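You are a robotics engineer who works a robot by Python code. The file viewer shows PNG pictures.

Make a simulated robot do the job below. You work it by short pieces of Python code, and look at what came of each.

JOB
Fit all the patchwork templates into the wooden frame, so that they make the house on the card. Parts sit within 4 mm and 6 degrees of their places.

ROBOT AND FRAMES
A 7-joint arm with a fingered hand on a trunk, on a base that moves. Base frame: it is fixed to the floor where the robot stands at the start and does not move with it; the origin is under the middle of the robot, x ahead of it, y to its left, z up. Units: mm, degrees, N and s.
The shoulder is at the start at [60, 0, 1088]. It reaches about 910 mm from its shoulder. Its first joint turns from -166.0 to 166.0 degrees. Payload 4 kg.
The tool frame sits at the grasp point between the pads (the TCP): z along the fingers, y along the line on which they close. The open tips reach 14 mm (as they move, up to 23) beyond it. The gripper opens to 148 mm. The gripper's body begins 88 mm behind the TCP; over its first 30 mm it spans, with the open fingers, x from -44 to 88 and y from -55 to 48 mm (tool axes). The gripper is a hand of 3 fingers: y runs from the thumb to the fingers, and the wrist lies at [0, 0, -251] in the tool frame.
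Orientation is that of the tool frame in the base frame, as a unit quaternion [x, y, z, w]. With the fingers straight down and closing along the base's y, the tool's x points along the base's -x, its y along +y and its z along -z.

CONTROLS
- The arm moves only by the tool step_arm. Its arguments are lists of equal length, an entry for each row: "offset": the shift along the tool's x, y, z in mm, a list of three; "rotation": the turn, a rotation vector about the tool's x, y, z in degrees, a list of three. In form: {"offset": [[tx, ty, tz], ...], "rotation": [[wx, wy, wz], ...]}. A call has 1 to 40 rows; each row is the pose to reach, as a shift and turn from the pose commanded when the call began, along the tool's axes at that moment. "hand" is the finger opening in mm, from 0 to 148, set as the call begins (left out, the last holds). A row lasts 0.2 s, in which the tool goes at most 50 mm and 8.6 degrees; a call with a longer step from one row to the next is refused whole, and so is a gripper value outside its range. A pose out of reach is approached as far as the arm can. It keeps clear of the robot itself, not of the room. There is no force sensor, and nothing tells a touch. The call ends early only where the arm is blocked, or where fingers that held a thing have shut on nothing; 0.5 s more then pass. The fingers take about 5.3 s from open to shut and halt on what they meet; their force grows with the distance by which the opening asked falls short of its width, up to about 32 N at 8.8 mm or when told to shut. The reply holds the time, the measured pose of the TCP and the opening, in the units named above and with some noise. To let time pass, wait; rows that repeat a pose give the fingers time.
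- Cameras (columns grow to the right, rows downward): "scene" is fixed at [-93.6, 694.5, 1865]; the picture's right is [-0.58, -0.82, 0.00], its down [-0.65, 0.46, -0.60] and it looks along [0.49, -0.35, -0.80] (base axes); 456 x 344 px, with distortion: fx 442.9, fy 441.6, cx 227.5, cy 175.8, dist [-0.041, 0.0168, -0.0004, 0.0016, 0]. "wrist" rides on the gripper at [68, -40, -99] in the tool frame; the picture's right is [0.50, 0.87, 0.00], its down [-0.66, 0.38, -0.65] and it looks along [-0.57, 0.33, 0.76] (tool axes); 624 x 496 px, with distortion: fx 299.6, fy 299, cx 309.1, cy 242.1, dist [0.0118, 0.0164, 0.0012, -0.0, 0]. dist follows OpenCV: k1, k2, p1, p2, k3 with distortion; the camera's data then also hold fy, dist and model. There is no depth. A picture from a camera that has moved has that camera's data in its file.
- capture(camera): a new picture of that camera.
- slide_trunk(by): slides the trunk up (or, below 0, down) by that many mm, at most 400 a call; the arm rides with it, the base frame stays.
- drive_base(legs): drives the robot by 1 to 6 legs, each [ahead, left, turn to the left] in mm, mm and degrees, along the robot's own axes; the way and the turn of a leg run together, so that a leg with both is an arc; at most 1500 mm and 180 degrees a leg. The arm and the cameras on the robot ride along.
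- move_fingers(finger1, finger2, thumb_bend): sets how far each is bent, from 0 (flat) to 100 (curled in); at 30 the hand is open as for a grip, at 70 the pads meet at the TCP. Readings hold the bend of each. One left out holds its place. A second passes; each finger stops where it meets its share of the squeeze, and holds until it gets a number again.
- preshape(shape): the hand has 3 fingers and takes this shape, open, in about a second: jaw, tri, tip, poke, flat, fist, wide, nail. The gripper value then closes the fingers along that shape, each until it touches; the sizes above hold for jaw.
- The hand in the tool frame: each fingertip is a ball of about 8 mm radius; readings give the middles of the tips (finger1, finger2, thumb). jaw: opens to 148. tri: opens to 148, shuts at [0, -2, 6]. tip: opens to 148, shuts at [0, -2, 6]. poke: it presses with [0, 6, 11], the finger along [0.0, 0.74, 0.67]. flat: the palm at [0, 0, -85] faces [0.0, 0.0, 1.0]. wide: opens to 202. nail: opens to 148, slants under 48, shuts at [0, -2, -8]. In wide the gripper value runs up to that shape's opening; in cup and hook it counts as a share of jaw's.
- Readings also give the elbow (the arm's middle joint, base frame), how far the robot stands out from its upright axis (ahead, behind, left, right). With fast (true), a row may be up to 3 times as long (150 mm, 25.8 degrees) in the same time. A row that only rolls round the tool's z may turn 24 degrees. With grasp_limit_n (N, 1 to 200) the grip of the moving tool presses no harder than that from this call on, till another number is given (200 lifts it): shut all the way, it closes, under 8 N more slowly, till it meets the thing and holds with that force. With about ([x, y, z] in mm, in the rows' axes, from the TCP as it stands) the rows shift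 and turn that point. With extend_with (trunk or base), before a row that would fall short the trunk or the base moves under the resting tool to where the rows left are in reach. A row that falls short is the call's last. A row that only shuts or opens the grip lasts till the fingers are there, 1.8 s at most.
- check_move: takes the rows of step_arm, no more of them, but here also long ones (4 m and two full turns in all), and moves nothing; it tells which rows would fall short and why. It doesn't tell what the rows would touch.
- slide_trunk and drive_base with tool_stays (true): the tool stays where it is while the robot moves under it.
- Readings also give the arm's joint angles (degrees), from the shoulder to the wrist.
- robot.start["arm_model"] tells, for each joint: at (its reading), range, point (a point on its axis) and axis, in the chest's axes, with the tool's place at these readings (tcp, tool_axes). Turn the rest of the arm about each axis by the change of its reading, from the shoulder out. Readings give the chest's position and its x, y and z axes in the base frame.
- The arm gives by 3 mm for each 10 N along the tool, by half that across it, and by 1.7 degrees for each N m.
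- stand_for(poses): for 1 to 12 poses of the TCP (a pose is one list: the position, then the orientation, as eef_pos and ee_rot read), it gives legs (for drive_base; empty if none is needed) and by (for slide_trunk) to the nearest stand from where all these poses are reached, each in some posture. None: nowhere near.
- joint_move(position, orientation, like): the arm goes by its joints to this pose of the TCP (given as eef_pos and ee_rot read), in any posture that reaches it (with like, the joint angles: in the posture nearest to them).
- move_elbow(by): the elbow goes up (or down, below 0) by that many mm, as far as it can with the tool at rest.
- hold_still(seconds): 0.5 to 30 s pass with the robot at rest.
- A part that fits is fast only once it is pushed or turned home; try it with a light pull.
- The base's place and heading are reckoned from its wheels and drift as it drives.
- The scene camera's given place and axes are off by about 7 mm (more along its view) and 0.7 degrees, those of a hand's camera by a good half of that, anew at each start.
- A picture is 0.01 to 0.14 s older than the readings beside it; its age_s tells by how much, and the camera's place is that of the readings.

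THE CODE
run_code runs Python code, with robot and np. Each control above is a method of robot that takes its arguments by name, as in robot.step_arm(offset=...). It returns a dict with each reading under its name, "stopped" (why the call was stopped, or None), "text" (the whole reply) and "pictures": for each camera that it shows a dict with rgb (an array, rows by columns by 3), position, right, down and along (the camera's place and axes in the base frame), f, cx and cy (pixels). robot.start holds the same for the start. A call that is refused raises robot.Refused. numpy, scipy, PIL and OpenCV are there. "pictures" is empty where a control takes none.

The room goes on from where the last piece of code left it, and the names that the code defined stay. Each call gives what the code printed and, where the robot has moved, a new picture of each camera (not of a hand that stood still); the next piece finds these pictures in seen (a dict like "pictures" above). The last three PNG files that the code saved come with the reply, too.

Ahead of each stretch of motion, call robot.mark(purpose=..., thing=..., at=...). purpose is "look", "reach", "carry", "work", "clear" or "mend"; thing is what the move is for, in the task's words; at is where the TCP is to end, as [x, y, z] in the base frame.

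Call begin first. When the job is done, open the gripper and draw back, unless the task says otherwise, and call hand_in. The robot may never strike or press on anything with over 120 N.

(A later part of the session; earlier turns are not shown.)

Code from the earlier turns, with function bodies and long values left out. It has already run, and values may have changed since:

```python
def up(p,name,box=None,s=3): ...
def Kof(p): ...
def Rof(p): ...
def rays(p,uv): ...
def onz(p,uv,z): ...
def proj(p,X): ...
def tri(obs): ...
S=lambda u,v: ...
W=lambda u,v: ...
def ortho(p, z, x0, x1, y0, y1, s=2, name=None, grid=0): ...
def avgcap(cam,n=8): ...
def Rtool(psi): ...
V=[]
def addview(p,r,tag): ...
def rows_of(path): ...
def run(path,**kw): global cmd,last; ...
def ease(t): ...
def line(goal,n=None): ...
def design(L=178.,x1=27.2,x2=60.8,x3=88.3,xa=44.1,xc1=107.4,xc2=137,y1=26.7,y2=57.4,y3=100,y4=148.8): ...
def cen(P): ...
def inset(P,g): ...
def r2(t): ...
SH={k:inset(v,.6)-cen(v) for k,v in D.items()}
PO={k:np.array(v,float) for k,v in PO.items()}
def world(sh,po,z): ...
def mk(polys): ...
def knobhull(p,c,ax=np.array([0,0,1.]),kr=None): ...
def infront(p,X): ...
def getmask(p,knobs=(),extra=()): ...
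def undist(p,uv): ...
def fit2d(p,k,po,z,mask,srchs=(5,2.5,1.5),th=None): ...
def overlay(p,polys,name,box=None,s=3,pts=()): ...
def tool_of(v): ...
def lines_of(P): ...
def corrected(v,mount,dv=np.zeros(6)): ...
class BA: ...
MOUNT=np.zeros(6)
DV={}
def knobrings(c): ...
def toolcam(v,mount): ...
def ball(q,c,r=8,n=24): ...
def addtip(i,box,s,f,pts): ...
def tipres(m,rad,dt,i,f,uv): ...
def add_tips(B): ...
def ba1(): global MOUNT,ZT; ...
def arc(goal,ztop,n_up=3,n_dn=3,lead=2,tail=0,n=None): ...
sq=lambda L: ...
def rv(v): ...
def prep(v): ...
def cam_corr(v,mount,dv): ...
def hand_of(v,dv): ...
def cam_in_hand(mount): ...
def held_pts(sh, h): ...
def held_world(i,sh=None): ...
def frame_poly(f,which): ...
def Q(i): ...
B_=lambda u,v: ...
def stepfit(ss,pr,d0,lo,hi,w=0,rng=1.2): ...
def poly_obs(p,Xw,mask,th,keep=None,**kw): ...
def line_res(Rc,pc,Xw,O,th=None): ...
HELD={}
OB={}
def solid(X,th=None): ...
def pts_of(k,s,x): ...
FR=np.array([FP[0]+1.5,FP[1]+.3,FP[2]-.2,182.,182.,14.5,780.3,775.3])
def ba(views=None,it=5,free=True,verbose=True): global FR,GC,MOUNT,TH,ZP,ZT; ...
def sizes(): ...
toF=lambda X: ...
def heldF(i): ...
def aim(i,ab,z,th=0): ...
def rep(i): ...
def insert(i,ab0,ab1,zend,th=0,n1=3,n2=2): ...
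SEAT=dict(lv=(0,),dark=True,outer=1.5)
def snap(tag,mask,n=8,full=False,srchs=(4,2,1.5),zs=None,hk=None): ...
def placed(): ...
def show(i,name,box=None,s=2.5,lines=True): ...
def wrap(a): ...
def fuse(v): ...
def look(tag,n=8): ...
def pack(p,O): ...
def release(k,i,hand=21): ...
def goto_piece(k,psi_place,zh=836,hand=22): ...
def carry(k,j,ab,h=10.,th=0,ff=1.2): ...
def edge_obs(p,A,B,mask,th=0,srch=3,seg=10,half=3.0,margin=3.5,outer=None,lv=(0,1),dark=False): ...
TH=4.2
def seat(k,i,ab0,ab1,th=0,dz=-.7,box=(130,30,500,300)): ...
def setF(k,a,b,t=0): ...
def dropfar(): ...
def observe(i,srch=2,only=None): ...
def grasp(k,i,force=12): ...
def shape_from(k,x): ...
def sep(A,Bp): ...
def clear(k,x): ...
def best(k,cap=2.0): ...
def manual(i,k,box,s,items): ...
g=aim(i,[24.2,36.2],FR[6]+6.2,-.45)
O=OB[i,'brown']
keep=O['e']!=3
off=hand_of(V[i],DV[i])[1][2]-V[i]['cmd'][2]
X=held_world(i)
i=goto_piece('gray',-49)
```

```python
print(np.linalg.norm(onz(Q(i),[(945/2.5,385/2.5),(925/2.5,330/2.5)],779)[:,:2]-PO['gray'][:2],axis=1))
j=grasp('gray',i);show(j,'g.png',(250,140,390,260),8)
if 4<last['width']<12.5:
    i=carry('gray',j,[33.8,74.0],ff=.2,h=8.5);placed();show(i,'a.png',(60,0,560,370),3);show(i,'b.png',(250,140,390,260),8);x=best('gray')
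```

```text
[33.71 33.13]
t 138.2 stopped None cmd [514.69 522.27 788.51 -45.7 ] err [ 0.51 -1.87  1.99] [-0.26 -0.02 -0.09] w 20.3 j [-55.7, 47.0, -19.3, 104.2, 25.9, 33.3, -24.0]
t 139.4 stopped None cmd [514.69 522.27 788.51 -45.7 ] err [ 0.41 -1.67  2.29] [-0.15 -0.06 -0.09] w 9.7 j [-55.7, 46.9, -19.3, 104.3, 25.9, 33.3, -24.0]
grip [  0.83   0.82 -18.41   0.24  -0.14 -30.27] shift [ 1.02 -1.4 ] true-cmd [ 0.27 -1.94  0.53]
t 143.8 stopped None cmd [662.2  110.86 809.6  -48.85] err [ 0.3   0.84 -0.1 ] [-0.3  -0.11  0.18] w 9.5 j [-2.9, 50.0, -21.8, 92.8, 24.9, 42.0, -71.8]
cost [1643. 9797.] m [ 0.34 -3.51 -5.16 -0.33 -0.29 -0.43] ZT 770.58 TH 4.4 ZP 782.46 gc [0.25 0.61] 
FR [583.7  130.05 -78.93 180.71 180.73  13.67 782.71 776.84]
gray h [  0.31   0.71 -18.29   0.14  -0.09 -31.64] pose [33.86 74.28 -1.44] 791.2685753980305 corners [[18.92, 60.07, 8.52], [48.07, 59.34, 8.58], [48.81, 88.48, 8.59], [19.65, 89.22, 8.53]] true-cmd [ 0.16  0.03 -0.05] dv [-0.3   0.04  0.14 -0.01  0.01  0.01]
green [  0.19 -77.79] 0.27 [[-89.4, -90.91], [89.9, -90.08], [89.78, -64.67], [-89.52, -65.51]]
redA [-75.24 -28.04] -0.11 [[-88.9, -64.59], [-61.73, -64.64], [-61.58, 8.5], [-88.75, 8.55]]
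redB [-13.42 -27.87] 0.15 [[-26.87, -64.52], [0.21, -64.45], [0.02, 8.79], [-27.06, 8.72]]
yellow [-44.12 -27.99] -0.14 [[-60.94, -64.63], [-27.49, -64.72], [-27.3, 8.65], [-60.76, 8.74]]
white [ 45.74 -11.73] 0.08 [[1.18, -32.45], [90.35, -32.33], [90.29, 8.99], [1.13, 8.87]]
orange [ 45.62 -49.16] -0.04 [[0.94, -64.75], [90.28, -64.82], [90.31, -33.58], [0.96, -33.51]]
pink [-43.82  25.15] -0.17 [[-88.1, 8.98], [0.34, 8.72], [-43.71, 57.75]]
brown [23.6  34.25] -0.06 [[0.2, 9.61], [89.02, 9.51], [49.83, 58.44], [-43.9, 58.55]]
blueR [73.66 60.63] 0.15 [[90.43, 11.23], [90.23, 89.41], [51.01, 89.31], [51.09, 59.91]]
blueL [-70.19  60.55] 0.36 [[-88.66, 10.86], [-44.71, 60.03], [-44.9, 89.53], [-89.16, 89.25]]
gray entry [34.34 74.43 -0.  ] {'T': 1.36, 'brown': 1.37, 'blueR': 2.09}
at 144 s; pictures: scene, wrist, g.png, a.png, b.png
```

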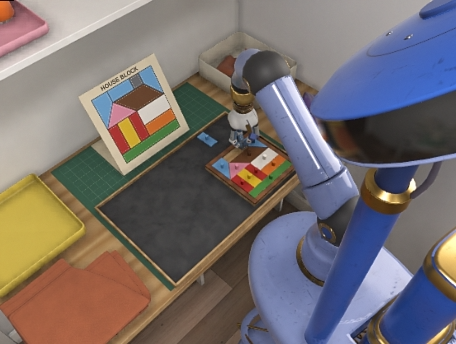

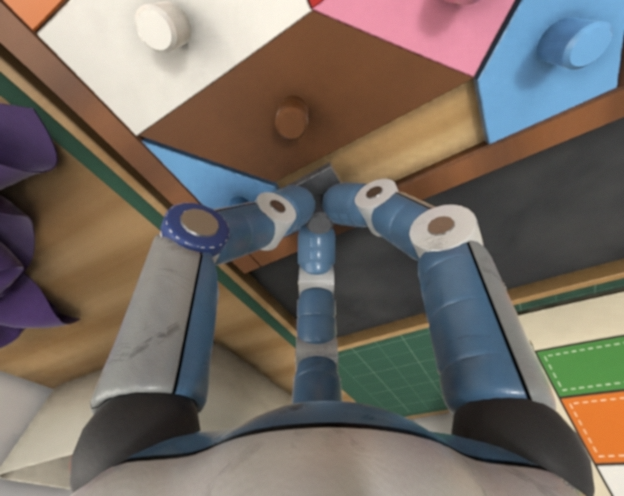

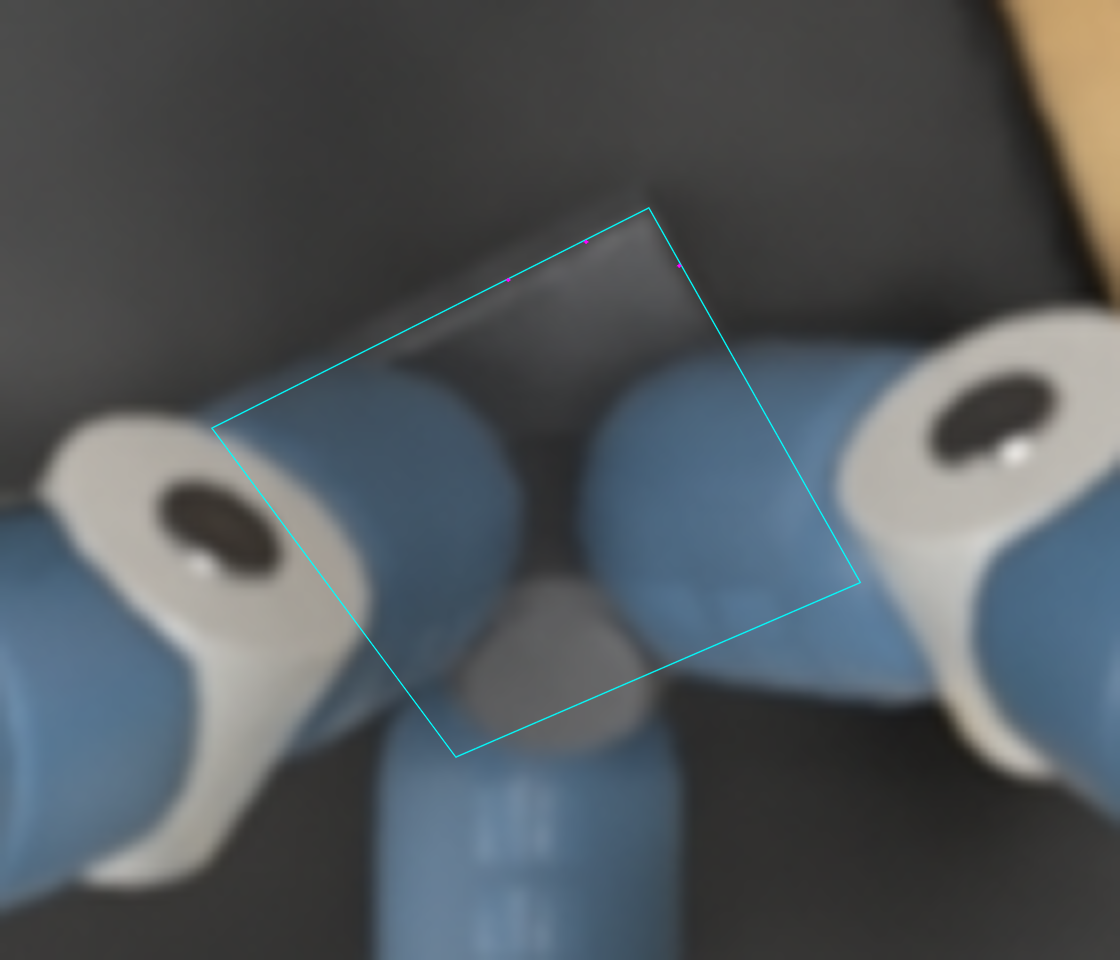

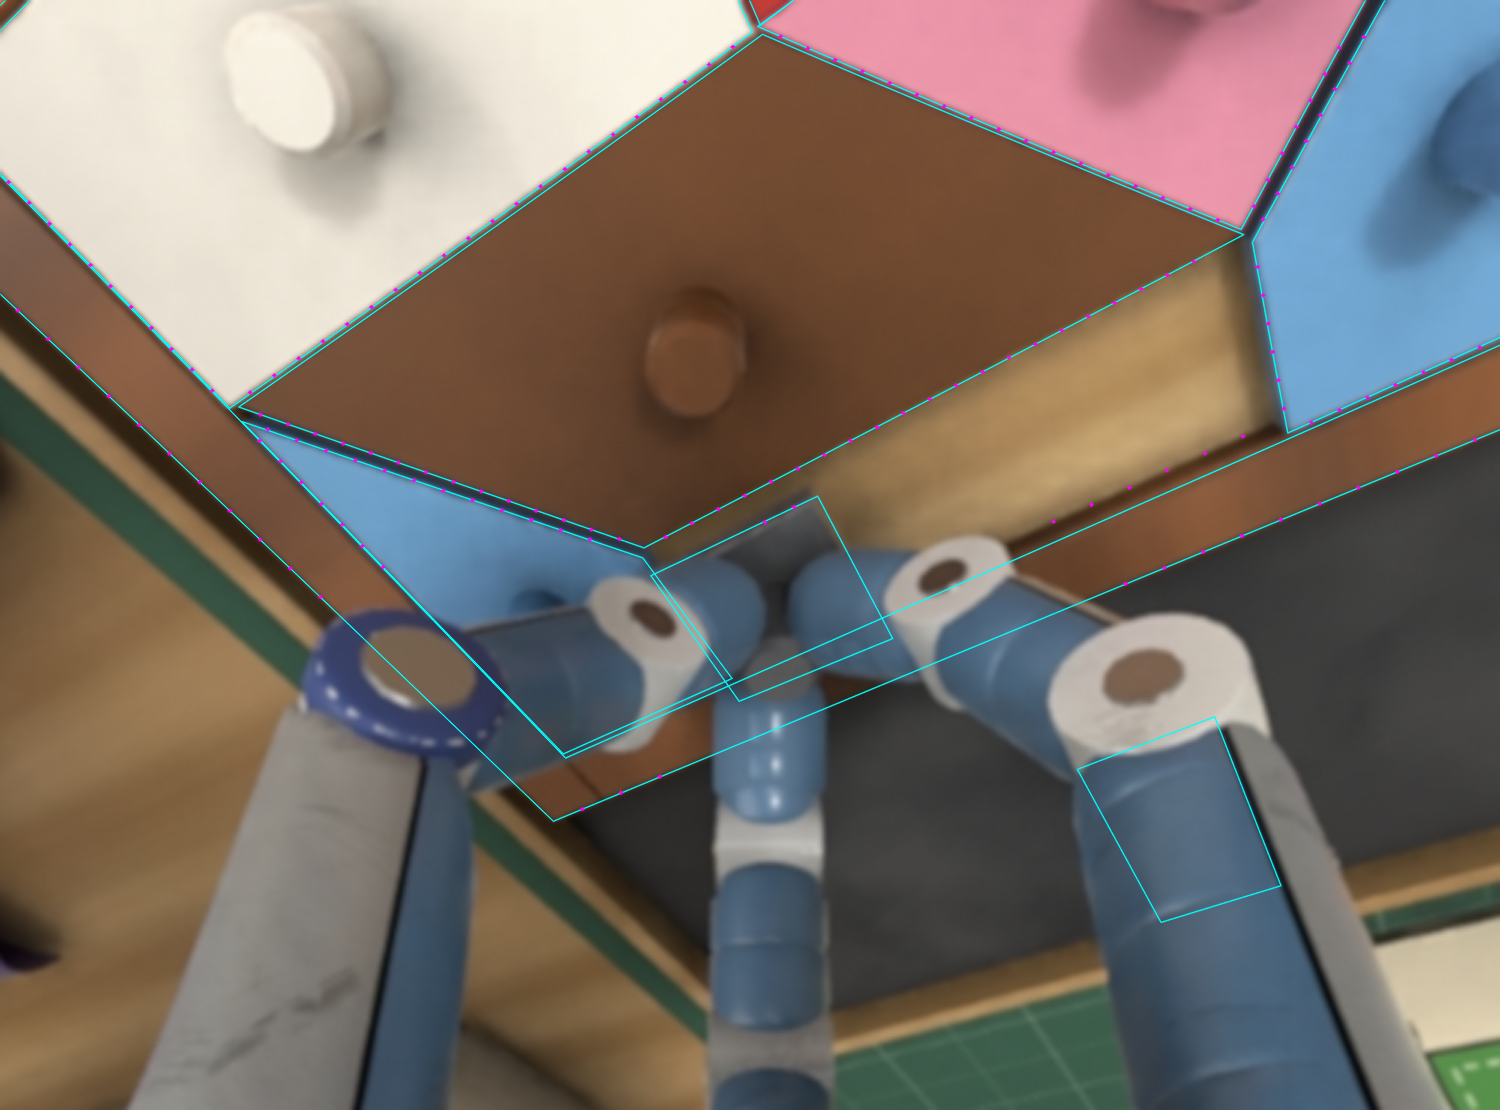

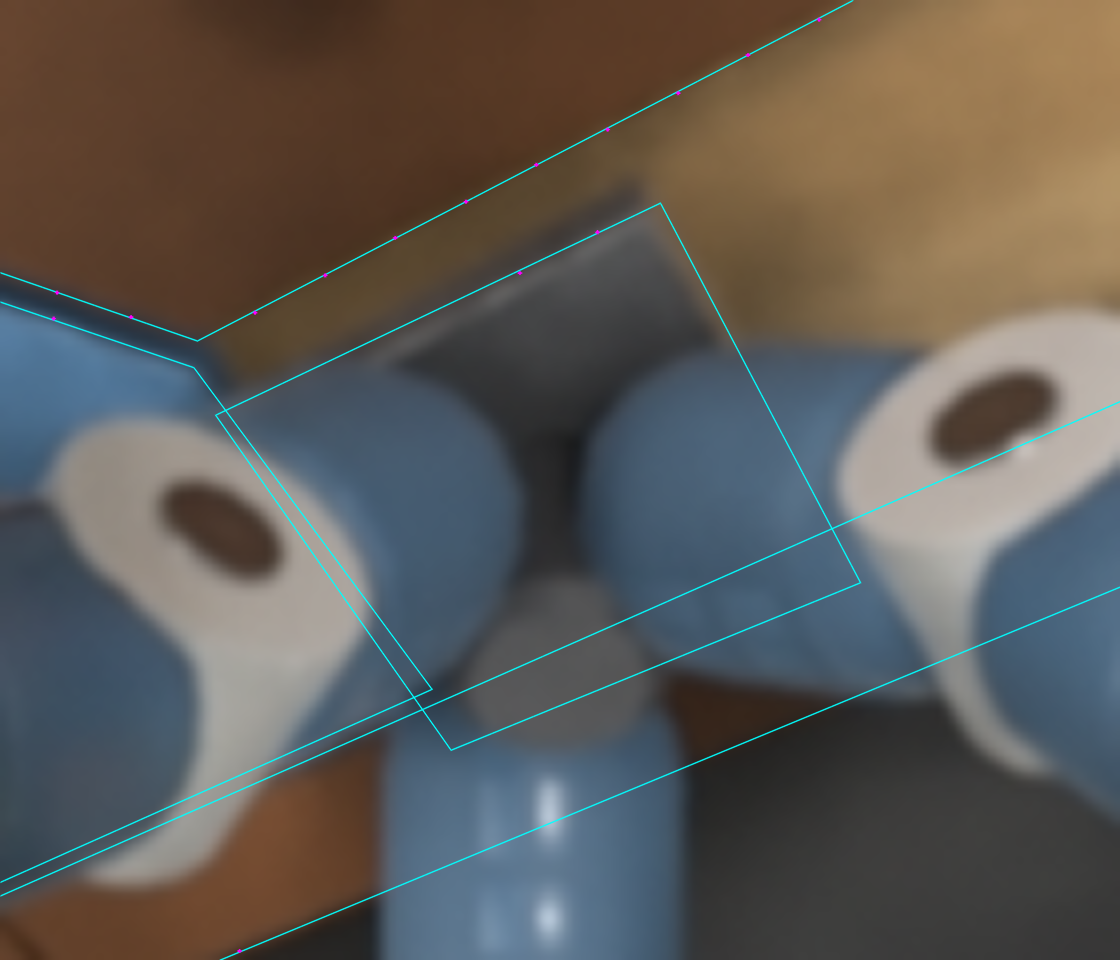

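```python
O=OB[i,'gray'];OB[i,'gray']={a:b[:0] for a,b in O.items()}
manual(i,'gray',(250,140),8,[(0,0,(400,350)),(0,0,(520,285)),(0,0,(635,222)),(0,1,(330,352)),(0,1,(480,268)),(0,1,(630,183)),(3,0,(660,235)),(3,0,(715,335))])
ba([i],free=False);rep(i);print(line_res(*cam_in_hand(MOUNT),held_pts(SH['gray'],HELD[i][1]),OB[i,'gray']))
X=held_world(i);overlay(Q(i),[X,X-[0,0,TH]]+knobrings(X.mean(0))[1:],'a.png',(250,140,390,260),8)
im=V[i]['rgb'].astype(float);up(np.clip(im*1.9,0,255).astype(np.uint8),'b.png',(250,140,390,260),8)
```

```text
gray h [  0.9    1.39 -18.13   1.16  -1.51 -28.64] pose [34.18 75.5   1.55] 791.4269855877345 corners [[20.01, 60.54, 8.08], [49.15, 61.33, 8.53], [48.35, 90.46, 9.35], [19.21, 89.67, 8.89]] true-cmd [ 0.16  0.03 -0.05] dv [-0.3   0.04  0.15 -0.01  0.01  0.01]
[-0.18 -0.21 -0.16 -0.17 -0.    0.27  0.18 -0.36]
at 144 s; pictures: a.png, b.png
```

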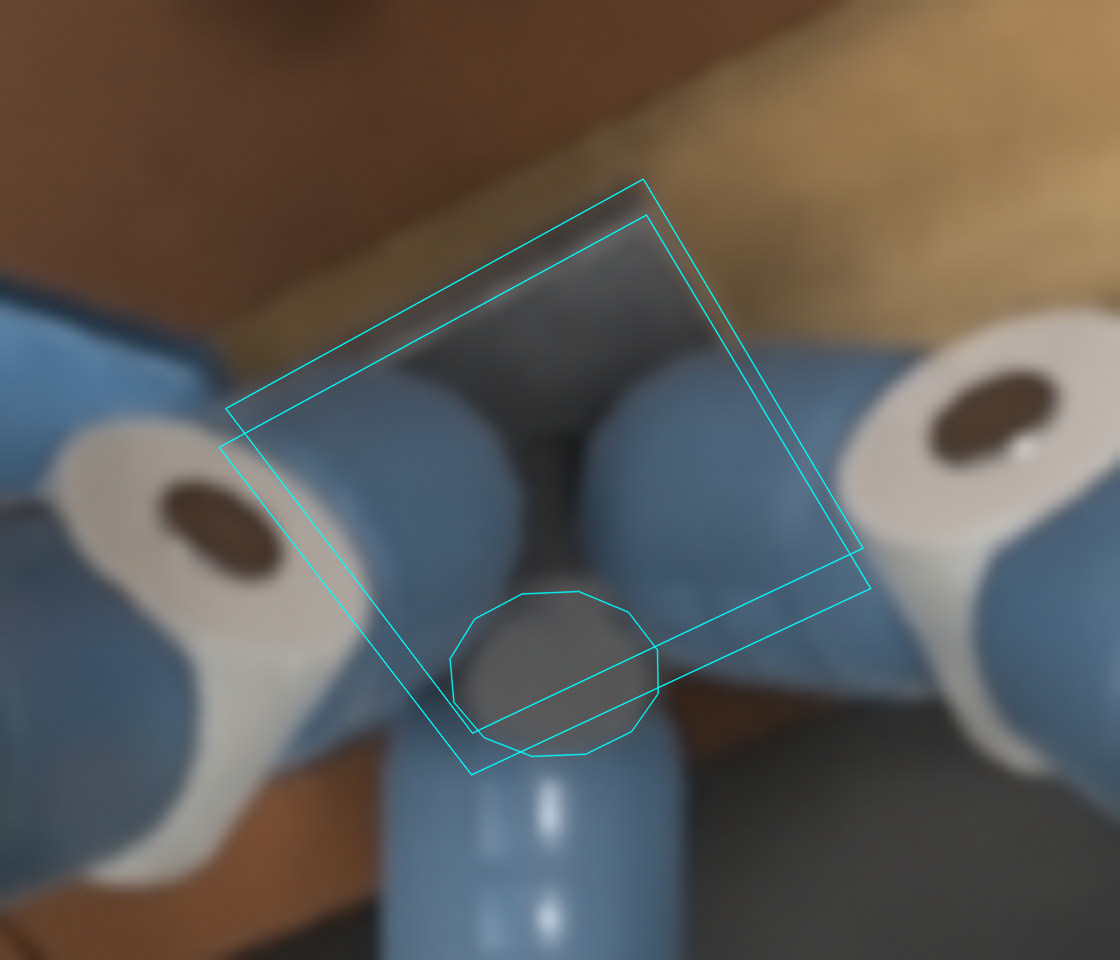

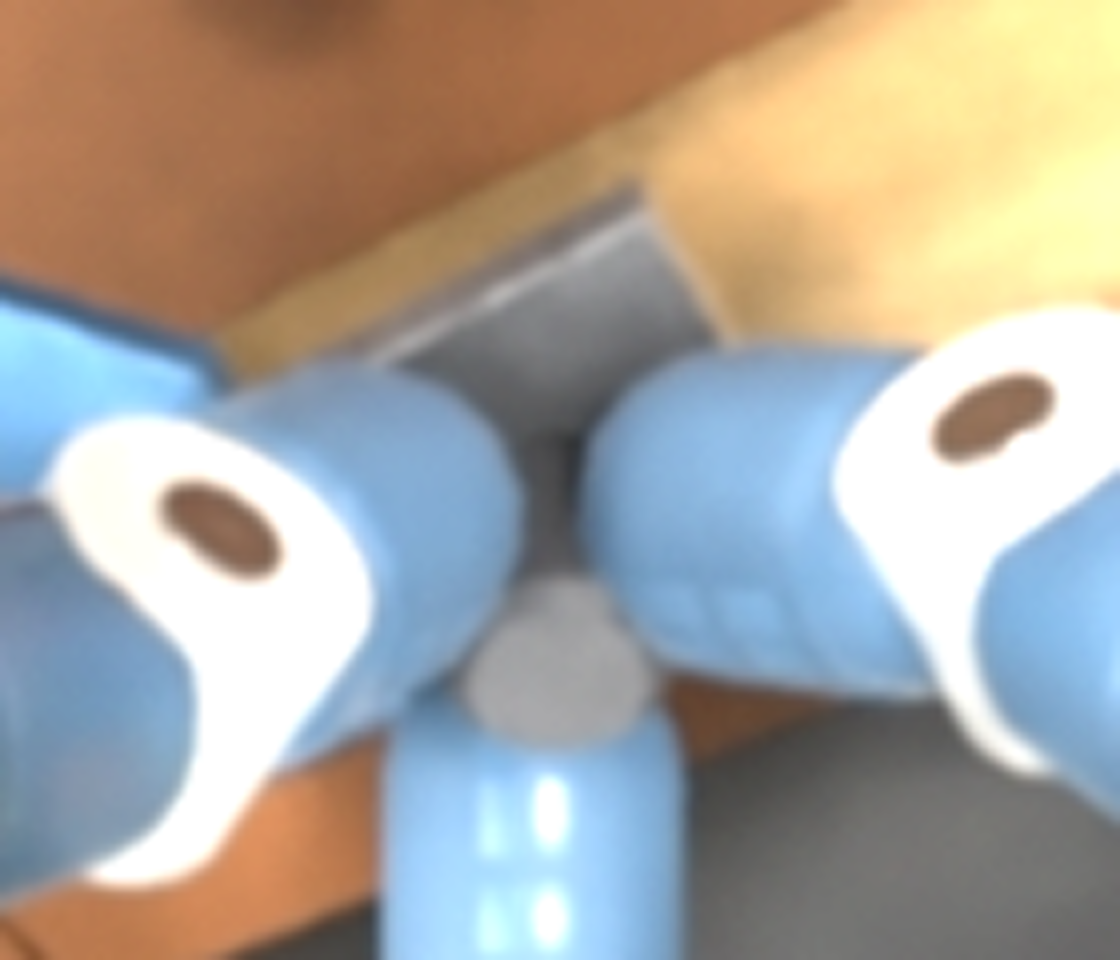

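```python
h0=HELD[i][1].copy()
insert(i,[34.3,74.5],[36.3,74.9],FR[6]-.7,0.2)
i=snap('gray_in',7,zs=.2,hk=SEAT,srchs=(2,1.5));OB.pop((i,'gray'),None);HELD[i]=('gray',h0);rep(i)
X=held_world(i);overlay(Q(i),[X]+knobrings(X.mean(0))[1:],'a.png',(250,140,390,260),8)
im=V[i]['rgb'].astype(float);up(np.clip(im*1.7,0,255).astype(np.uint8),'b.png',(220,120,420,270),6)
```

```text
t 145.2 stopped None cmd [662.02 108.67 800.19 -50.2 ] err [-0.32 -1.77 -0.19] [-0.2  -0.16 -0.22] w 9.4 j [-2.4, 51.1, -21.6, 92.5, 25.5, 41.2, -70.8]
gray h [  0.9    1.39 -18.13   1.16  -1.51 -28.64] pose [36.68 75.05 -0.13] 782.4493272252212 corners [[22.07, 60.51, -0.91], [51.23, 60.45, -0.46], [51.28, 89.59, 0.38], [22.12, 89.65, -0.07]] true-cmd [ 0.36 -0.26  0.39] dv [ 0.59  1.01  0.71  0.05  0.02 -0.02]
at 145 s; pictures: scene, wrist, a.png, b.png
```

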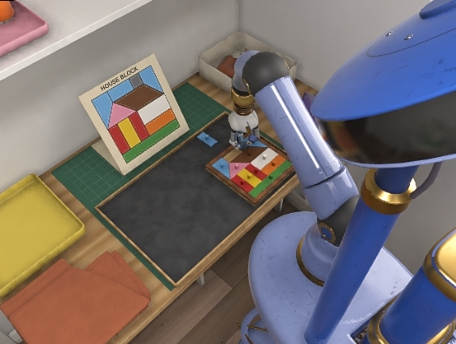

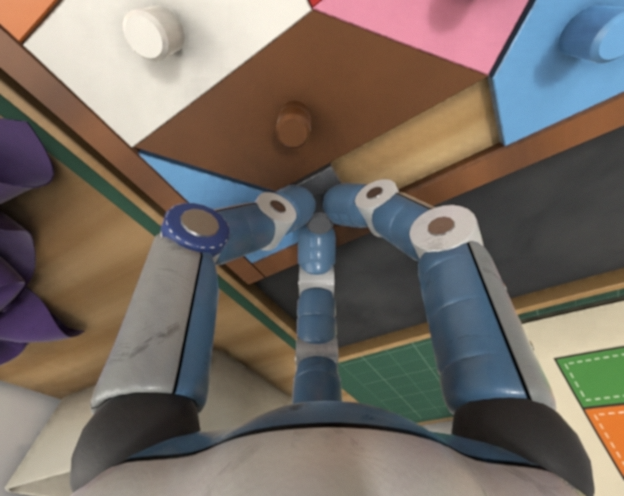

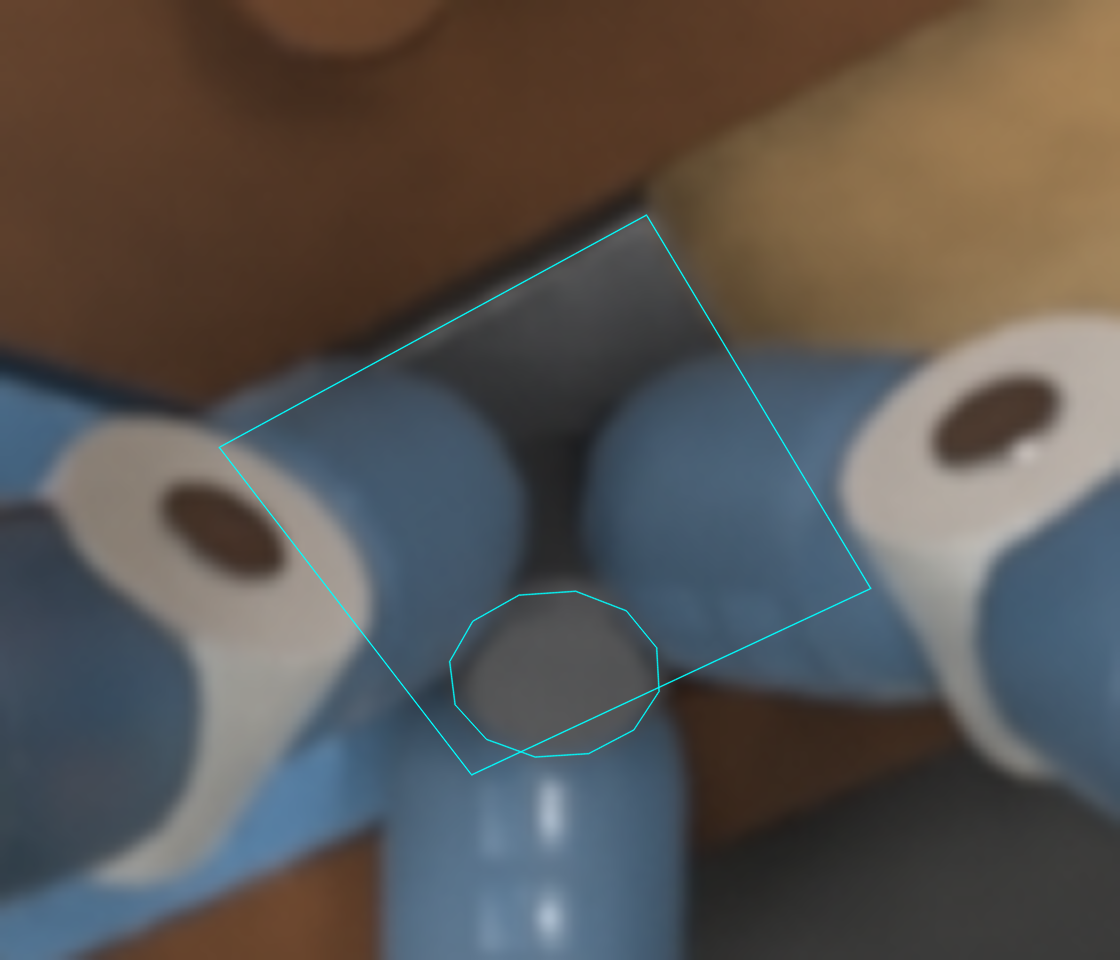

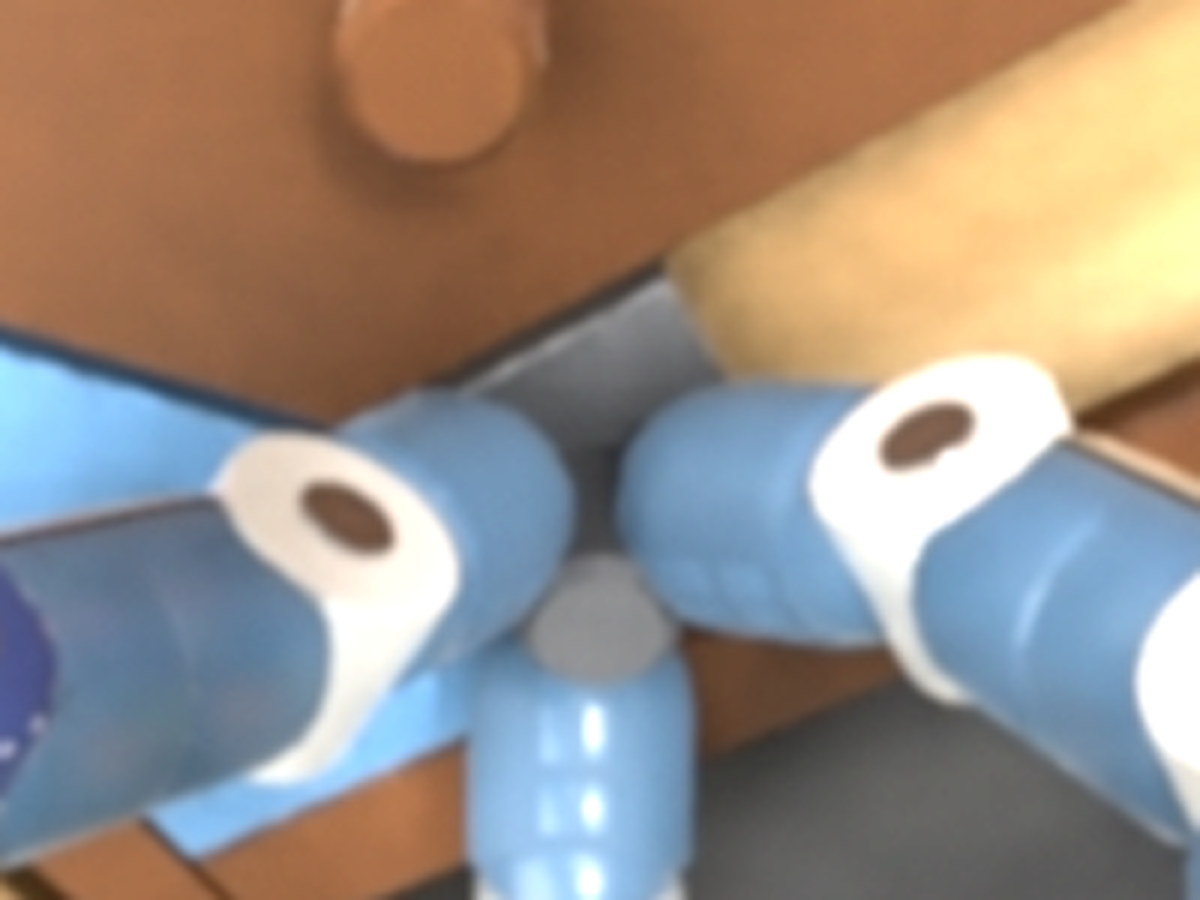

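```python
release('gray',i,20);setF('gray',36.4,75.0,0)
PO['blueM'][2]-=180
for key in OB:
    if key[1]=='blueM': OB[key]['e']=(OB[key]['e']+2)%4
i=goto_piece('blueM',-19);show(i,'a.png',(0,0,624,400),2.5);x=best('blueM')
```

```text
t 146.4 stopped None cmd [662.02 108.67 800.19 -50.2 ] err [-0.32 -1.67 -0.59] [-0.2  -0.16 -0.22] w 19.5 j [-2.4, 51.2, -21.6, 92.5, 25.5, 41.2, -70.8]
t 149.4 stopped None cmd [ 764.56  179.55  836.   -106.41] err [-0.16  0.85  0.5 ] [0.18 0.14 0.15] w 20.0 j [-13.1, 64.0, -34.9, 63.0, 35.3, 62.9, -5.6]
cost [ 1711. 10138.] m [ 0.32 -3.5  -5.14 -0.33 -0.3  -0.42] ZT 770.52 TH 4.43 ZP 782.42 gc [0.27 0.63] 
FR [583.7  130.03 -78.93 180.76 180.77  13.65 782.66 776.77]
blueM [ 765.06  179.12 -166.34] [64.26 28.99] [ 0.51 -1.77  0.    0.  ] true-cmd [0.08 0.73 1.37]
blueM entry [-12.61  74.35  -0.  ] {'T': 1.54, 'gray': 0.96, 'pink': 2.65, 'brown': 1.79, 'blueL': 0.96}
at 149 s; pictures: scene, wrist, rel.png, a.png
```

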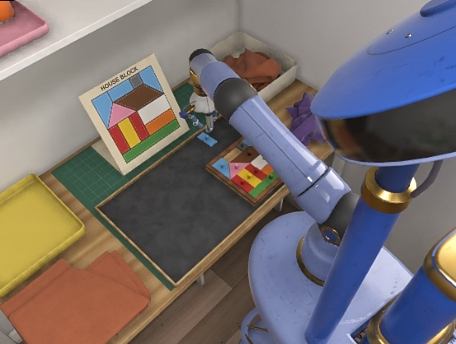

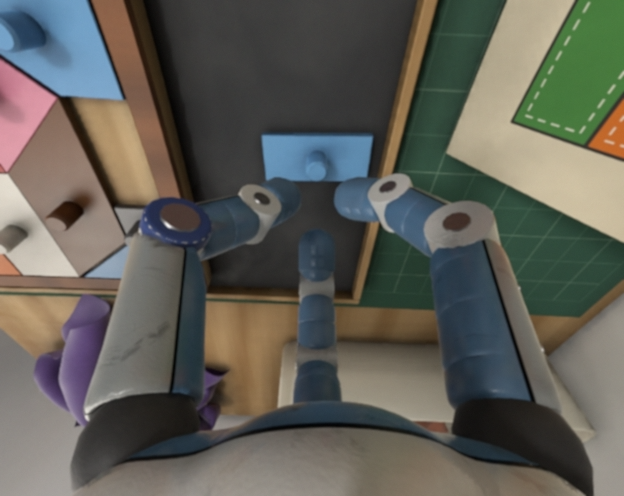

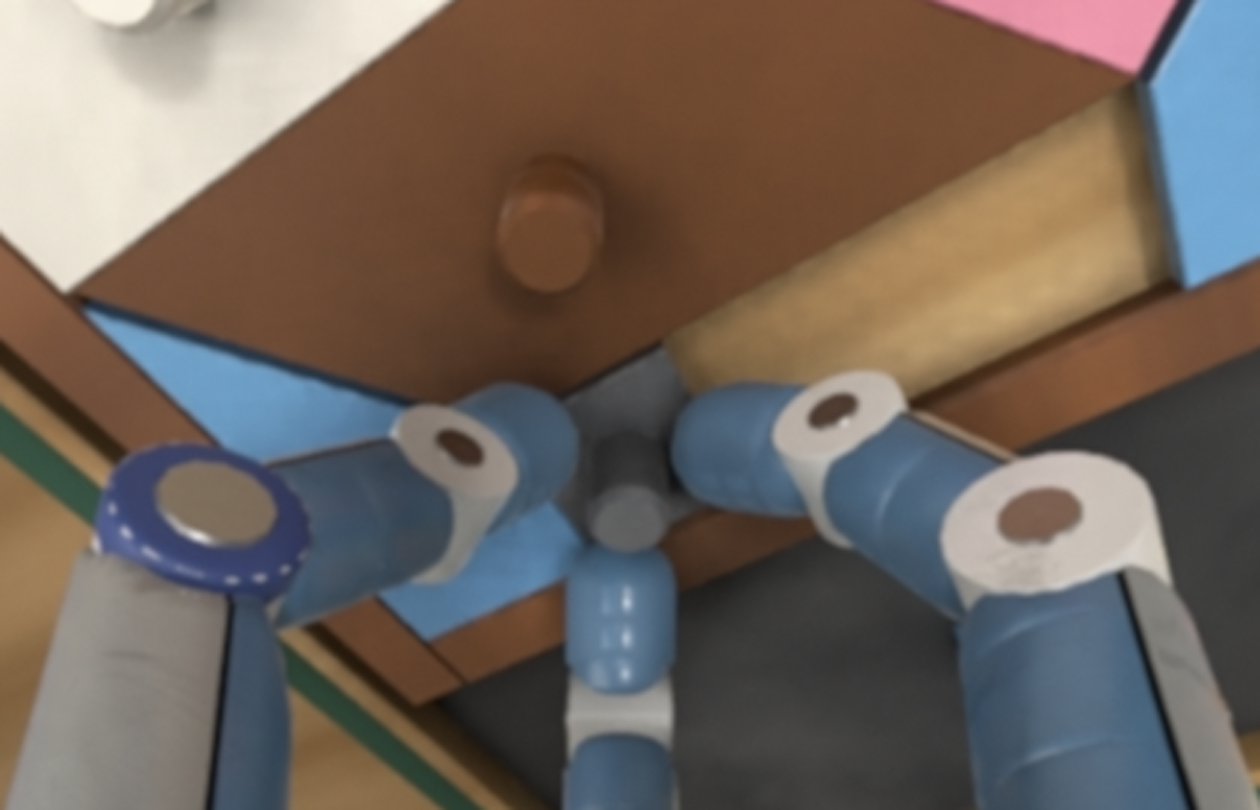

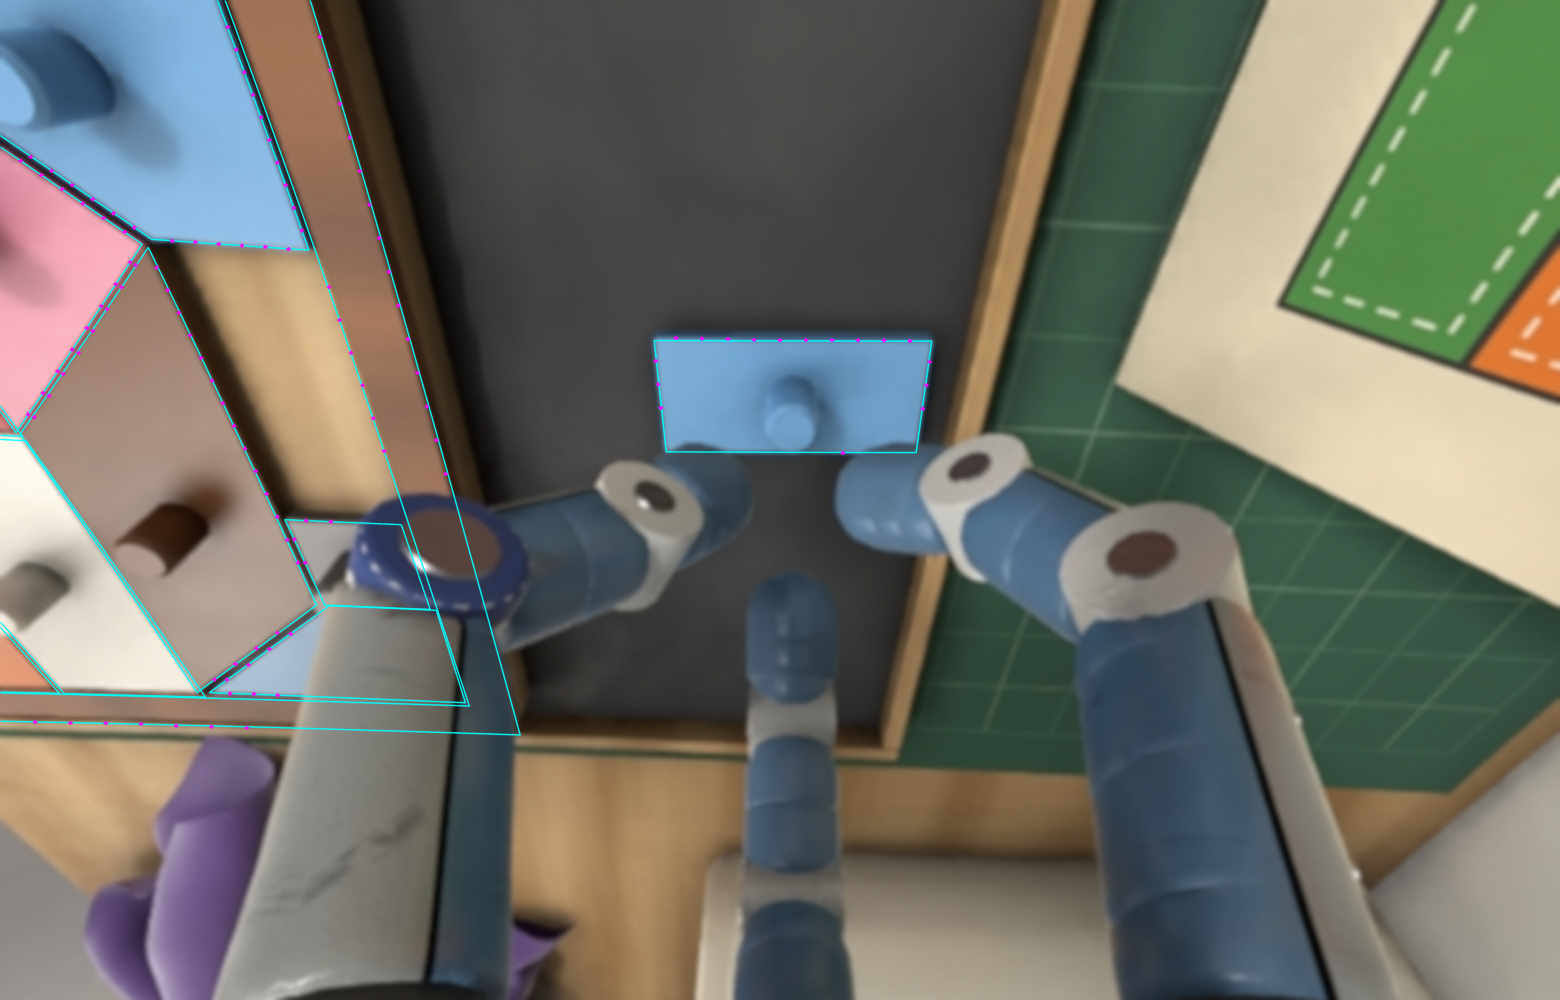

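```python
placed()
j=grasp('blueM',i)
if 4<last['width']<12.5:
    i=carry('blueM',j,[-12.6,74.0],ff=.2,h=8);placed();show(i,'a.png',(60,0,560,370),3);show(i,'b.png',(220,130,420,270),7);x=best('blueM')
    print({a:round(float(b),2) for a,b in clear('blueM',heldF(i)[0]).items() if b<5})
```

```text
green [  0.17 -77.78] 0.27 [[-89.43, -90.9], [89.88, -90.07], [89.76, -64.67], [-89.55, -65.5]]
redA [-75.27 -28.04] -0.11 [[-88.92, -64.58], [-61.75, -64.64], [-61.61, 8.51], [-88.78, 8.57]]
redB [-13.45 -27.86] 0.15 [[-26.9, -64.52], [0.18, -64.45], [-0.0, 8.8], [-27.08, 8.73]]
yellow [-44.15 -27.98] -0.14 [[-60.97, -64.63], [-27.51, -64.71], [-27.33, 8.66], [-60.79, 8.75]]
white [ 45.71 -11.71] 0.09 [[1.16, -32.43], [90.33, -32.3], [90.27, 9.01], [1.09, 8.87]]
orange [ 45.57 -49.19] -0.03 [[0.89, -64.79], [90.24, -64.83], [90.25, -33.59], [0.9, -33.55]]
gray [35.08 73.69] -0.11 [[20.48, 59.15], [49.63, 59.09], [49.69, 88.23], [20.53, 88.29]]
pink [-44.97  24.61] -0.52 [[-89.35, 8.71], [-0.9, 7.91], [-44.66, 57.2]]
brown [23.09 32.95] -0.75 [[-0.61, 8.6], [88.2, 7.43], [49.6, 56.83], [-44.11, 58.06]]
blueR [72.09 60.83] -0.8 [[88.05, 11.15], [89.14, 89.34], [49.91, 89.88], [49.5, 60.48]]
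blueL [-71.16  60.19] 0.03 [[-89.93, 10.61], [-45.69, 59.5], [-45.71, 89.02], [-89.96, 89.0]]
t 150.8 stopped None cmd [ 764.48  179.05  787.64 -106.41] err [-0.68 -0.95  0.36] [0.11 0.23 0.31] w 23.8 j [-12.0, 68.4, -32.8, 62.7, 36.3, 58.5, -6.3]
t 152.2 stopped None cmd [ 764.48  179.05  787.64 -106.41] err [-0.58 -0.85 -0.14] [0.11 0.23 0.31] w 9.4 j [-12.0, 68.5, -32.7, 62.7, 36.3, 58.4, -6.3]
grip [  1.02  -0.17 -16.42   0.14   0.14 -58.84] shift [-2.65 -1.49] true-cmd [-1.53 -0.51 -0.59]
t 156.8 stopped None cmd [653.42 156.11 807.09 -20.29] err [-0.02  0.89 -2.29] [-0.13 -0.09 -0.11] w 10.1 j [-3.8, 47.3, -15.3, 97.2, 18.5, 37.8, -91.0]
cost [ 1887. 10558.] m [ 0.3  -3.52 -5.06 -0.33 -0.29 -0.43] ZT 770.47 TH 4.43 ZP 782.42 gc [0.36 0.53] 
FR [583.78 130.01 -78.92 180.87 180.89  13.61 782.59 776.66]
blueM h [  0.82  -0.15 -16.    -2.32  -0.8  -61.65] pose [-12.51  73.45  -3.19] 789.9773003401359 corners [[-45.43, 60.76, 6.08], [18.79, 57.18, 8.86], [20.41, 86.15, 8.69], [-43.8, 89.73, 5.9]] true-cmd [-0.68  1.16 -1.12] dv [-1.24 -0.14 -0.07 -0.04 -0.08 -0.03]
green [  0.13 -77.87] 0.26 [[-89.46, -90.98], [89.83, -90.16], [89.72, -64.76], [-89.58, -65.58]]
redA [-75.33 -28.58] -0.17 [[-89.02, -65.12], [-61.85, -65.2], [-61.64, 7.95], [-88.8, 8.03]]
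redB [-13.51 -28.67] 0.06 [[-27.0, -65.3], [0.06, -65.27], [-0.02, 7.96], [-27.08, 7.94]]
yellow [-44.45 -28.62] -0.2 [[-61.3, -65.24], [-27.85, -65.36], [-27.59, 8.01], [-61.04, 8.12]]
white [ 45.32 -12.14] -0.1 [[0.7, -32.71], [89.87, -32.87], [89.94, 8.42], [0.77, 8.59]]
orange [ 45.53 -49.28] -0.03 [[0.85, -64.87], [90.19, -64.92], [90.21, -33.69], [0.87, -33.64]]
gray [35.56 73.78] -0.01 [[20.98, 59.21], [50.14, 59.21], [50.14, 88.35], [20.98, 88.35]]
pink [-44.11  24.77] -0.1 [[-88.37, 8.55], [0.07, 8.4], [-44.03, 57.37]]
brown [23.82 33.4 ] -0.41 [[0.28, 8.9], [89.09, 8.27], [50.2, 57.43], [-43.53, 58.1]]
blueR [73.51 60.67] -0.43 [[89.79, 11.08], [90.38, 89.29], [51.14, 89.59], [50.92, 60.17]]
blueL [-70.6   59.96] -0.0 [[-89.4, 10.38], [-45.12, 59.27], [-45.12, 88.78], [-89.4, 88.78]]
blueM entry [-12.07  74.42  -0.  ] {'T': 1.52, 'gray': 0.86, 'pink': 2.54, 'brown': 1.81, 'blueL': 0.85}
{'T': 0.72, 'gray': 0.54, 'pink': 3.31, 'brown': -0.48, 'blueL': -0.34}
at 157 s; pictures: scene, wrist, a.png, b.png
```

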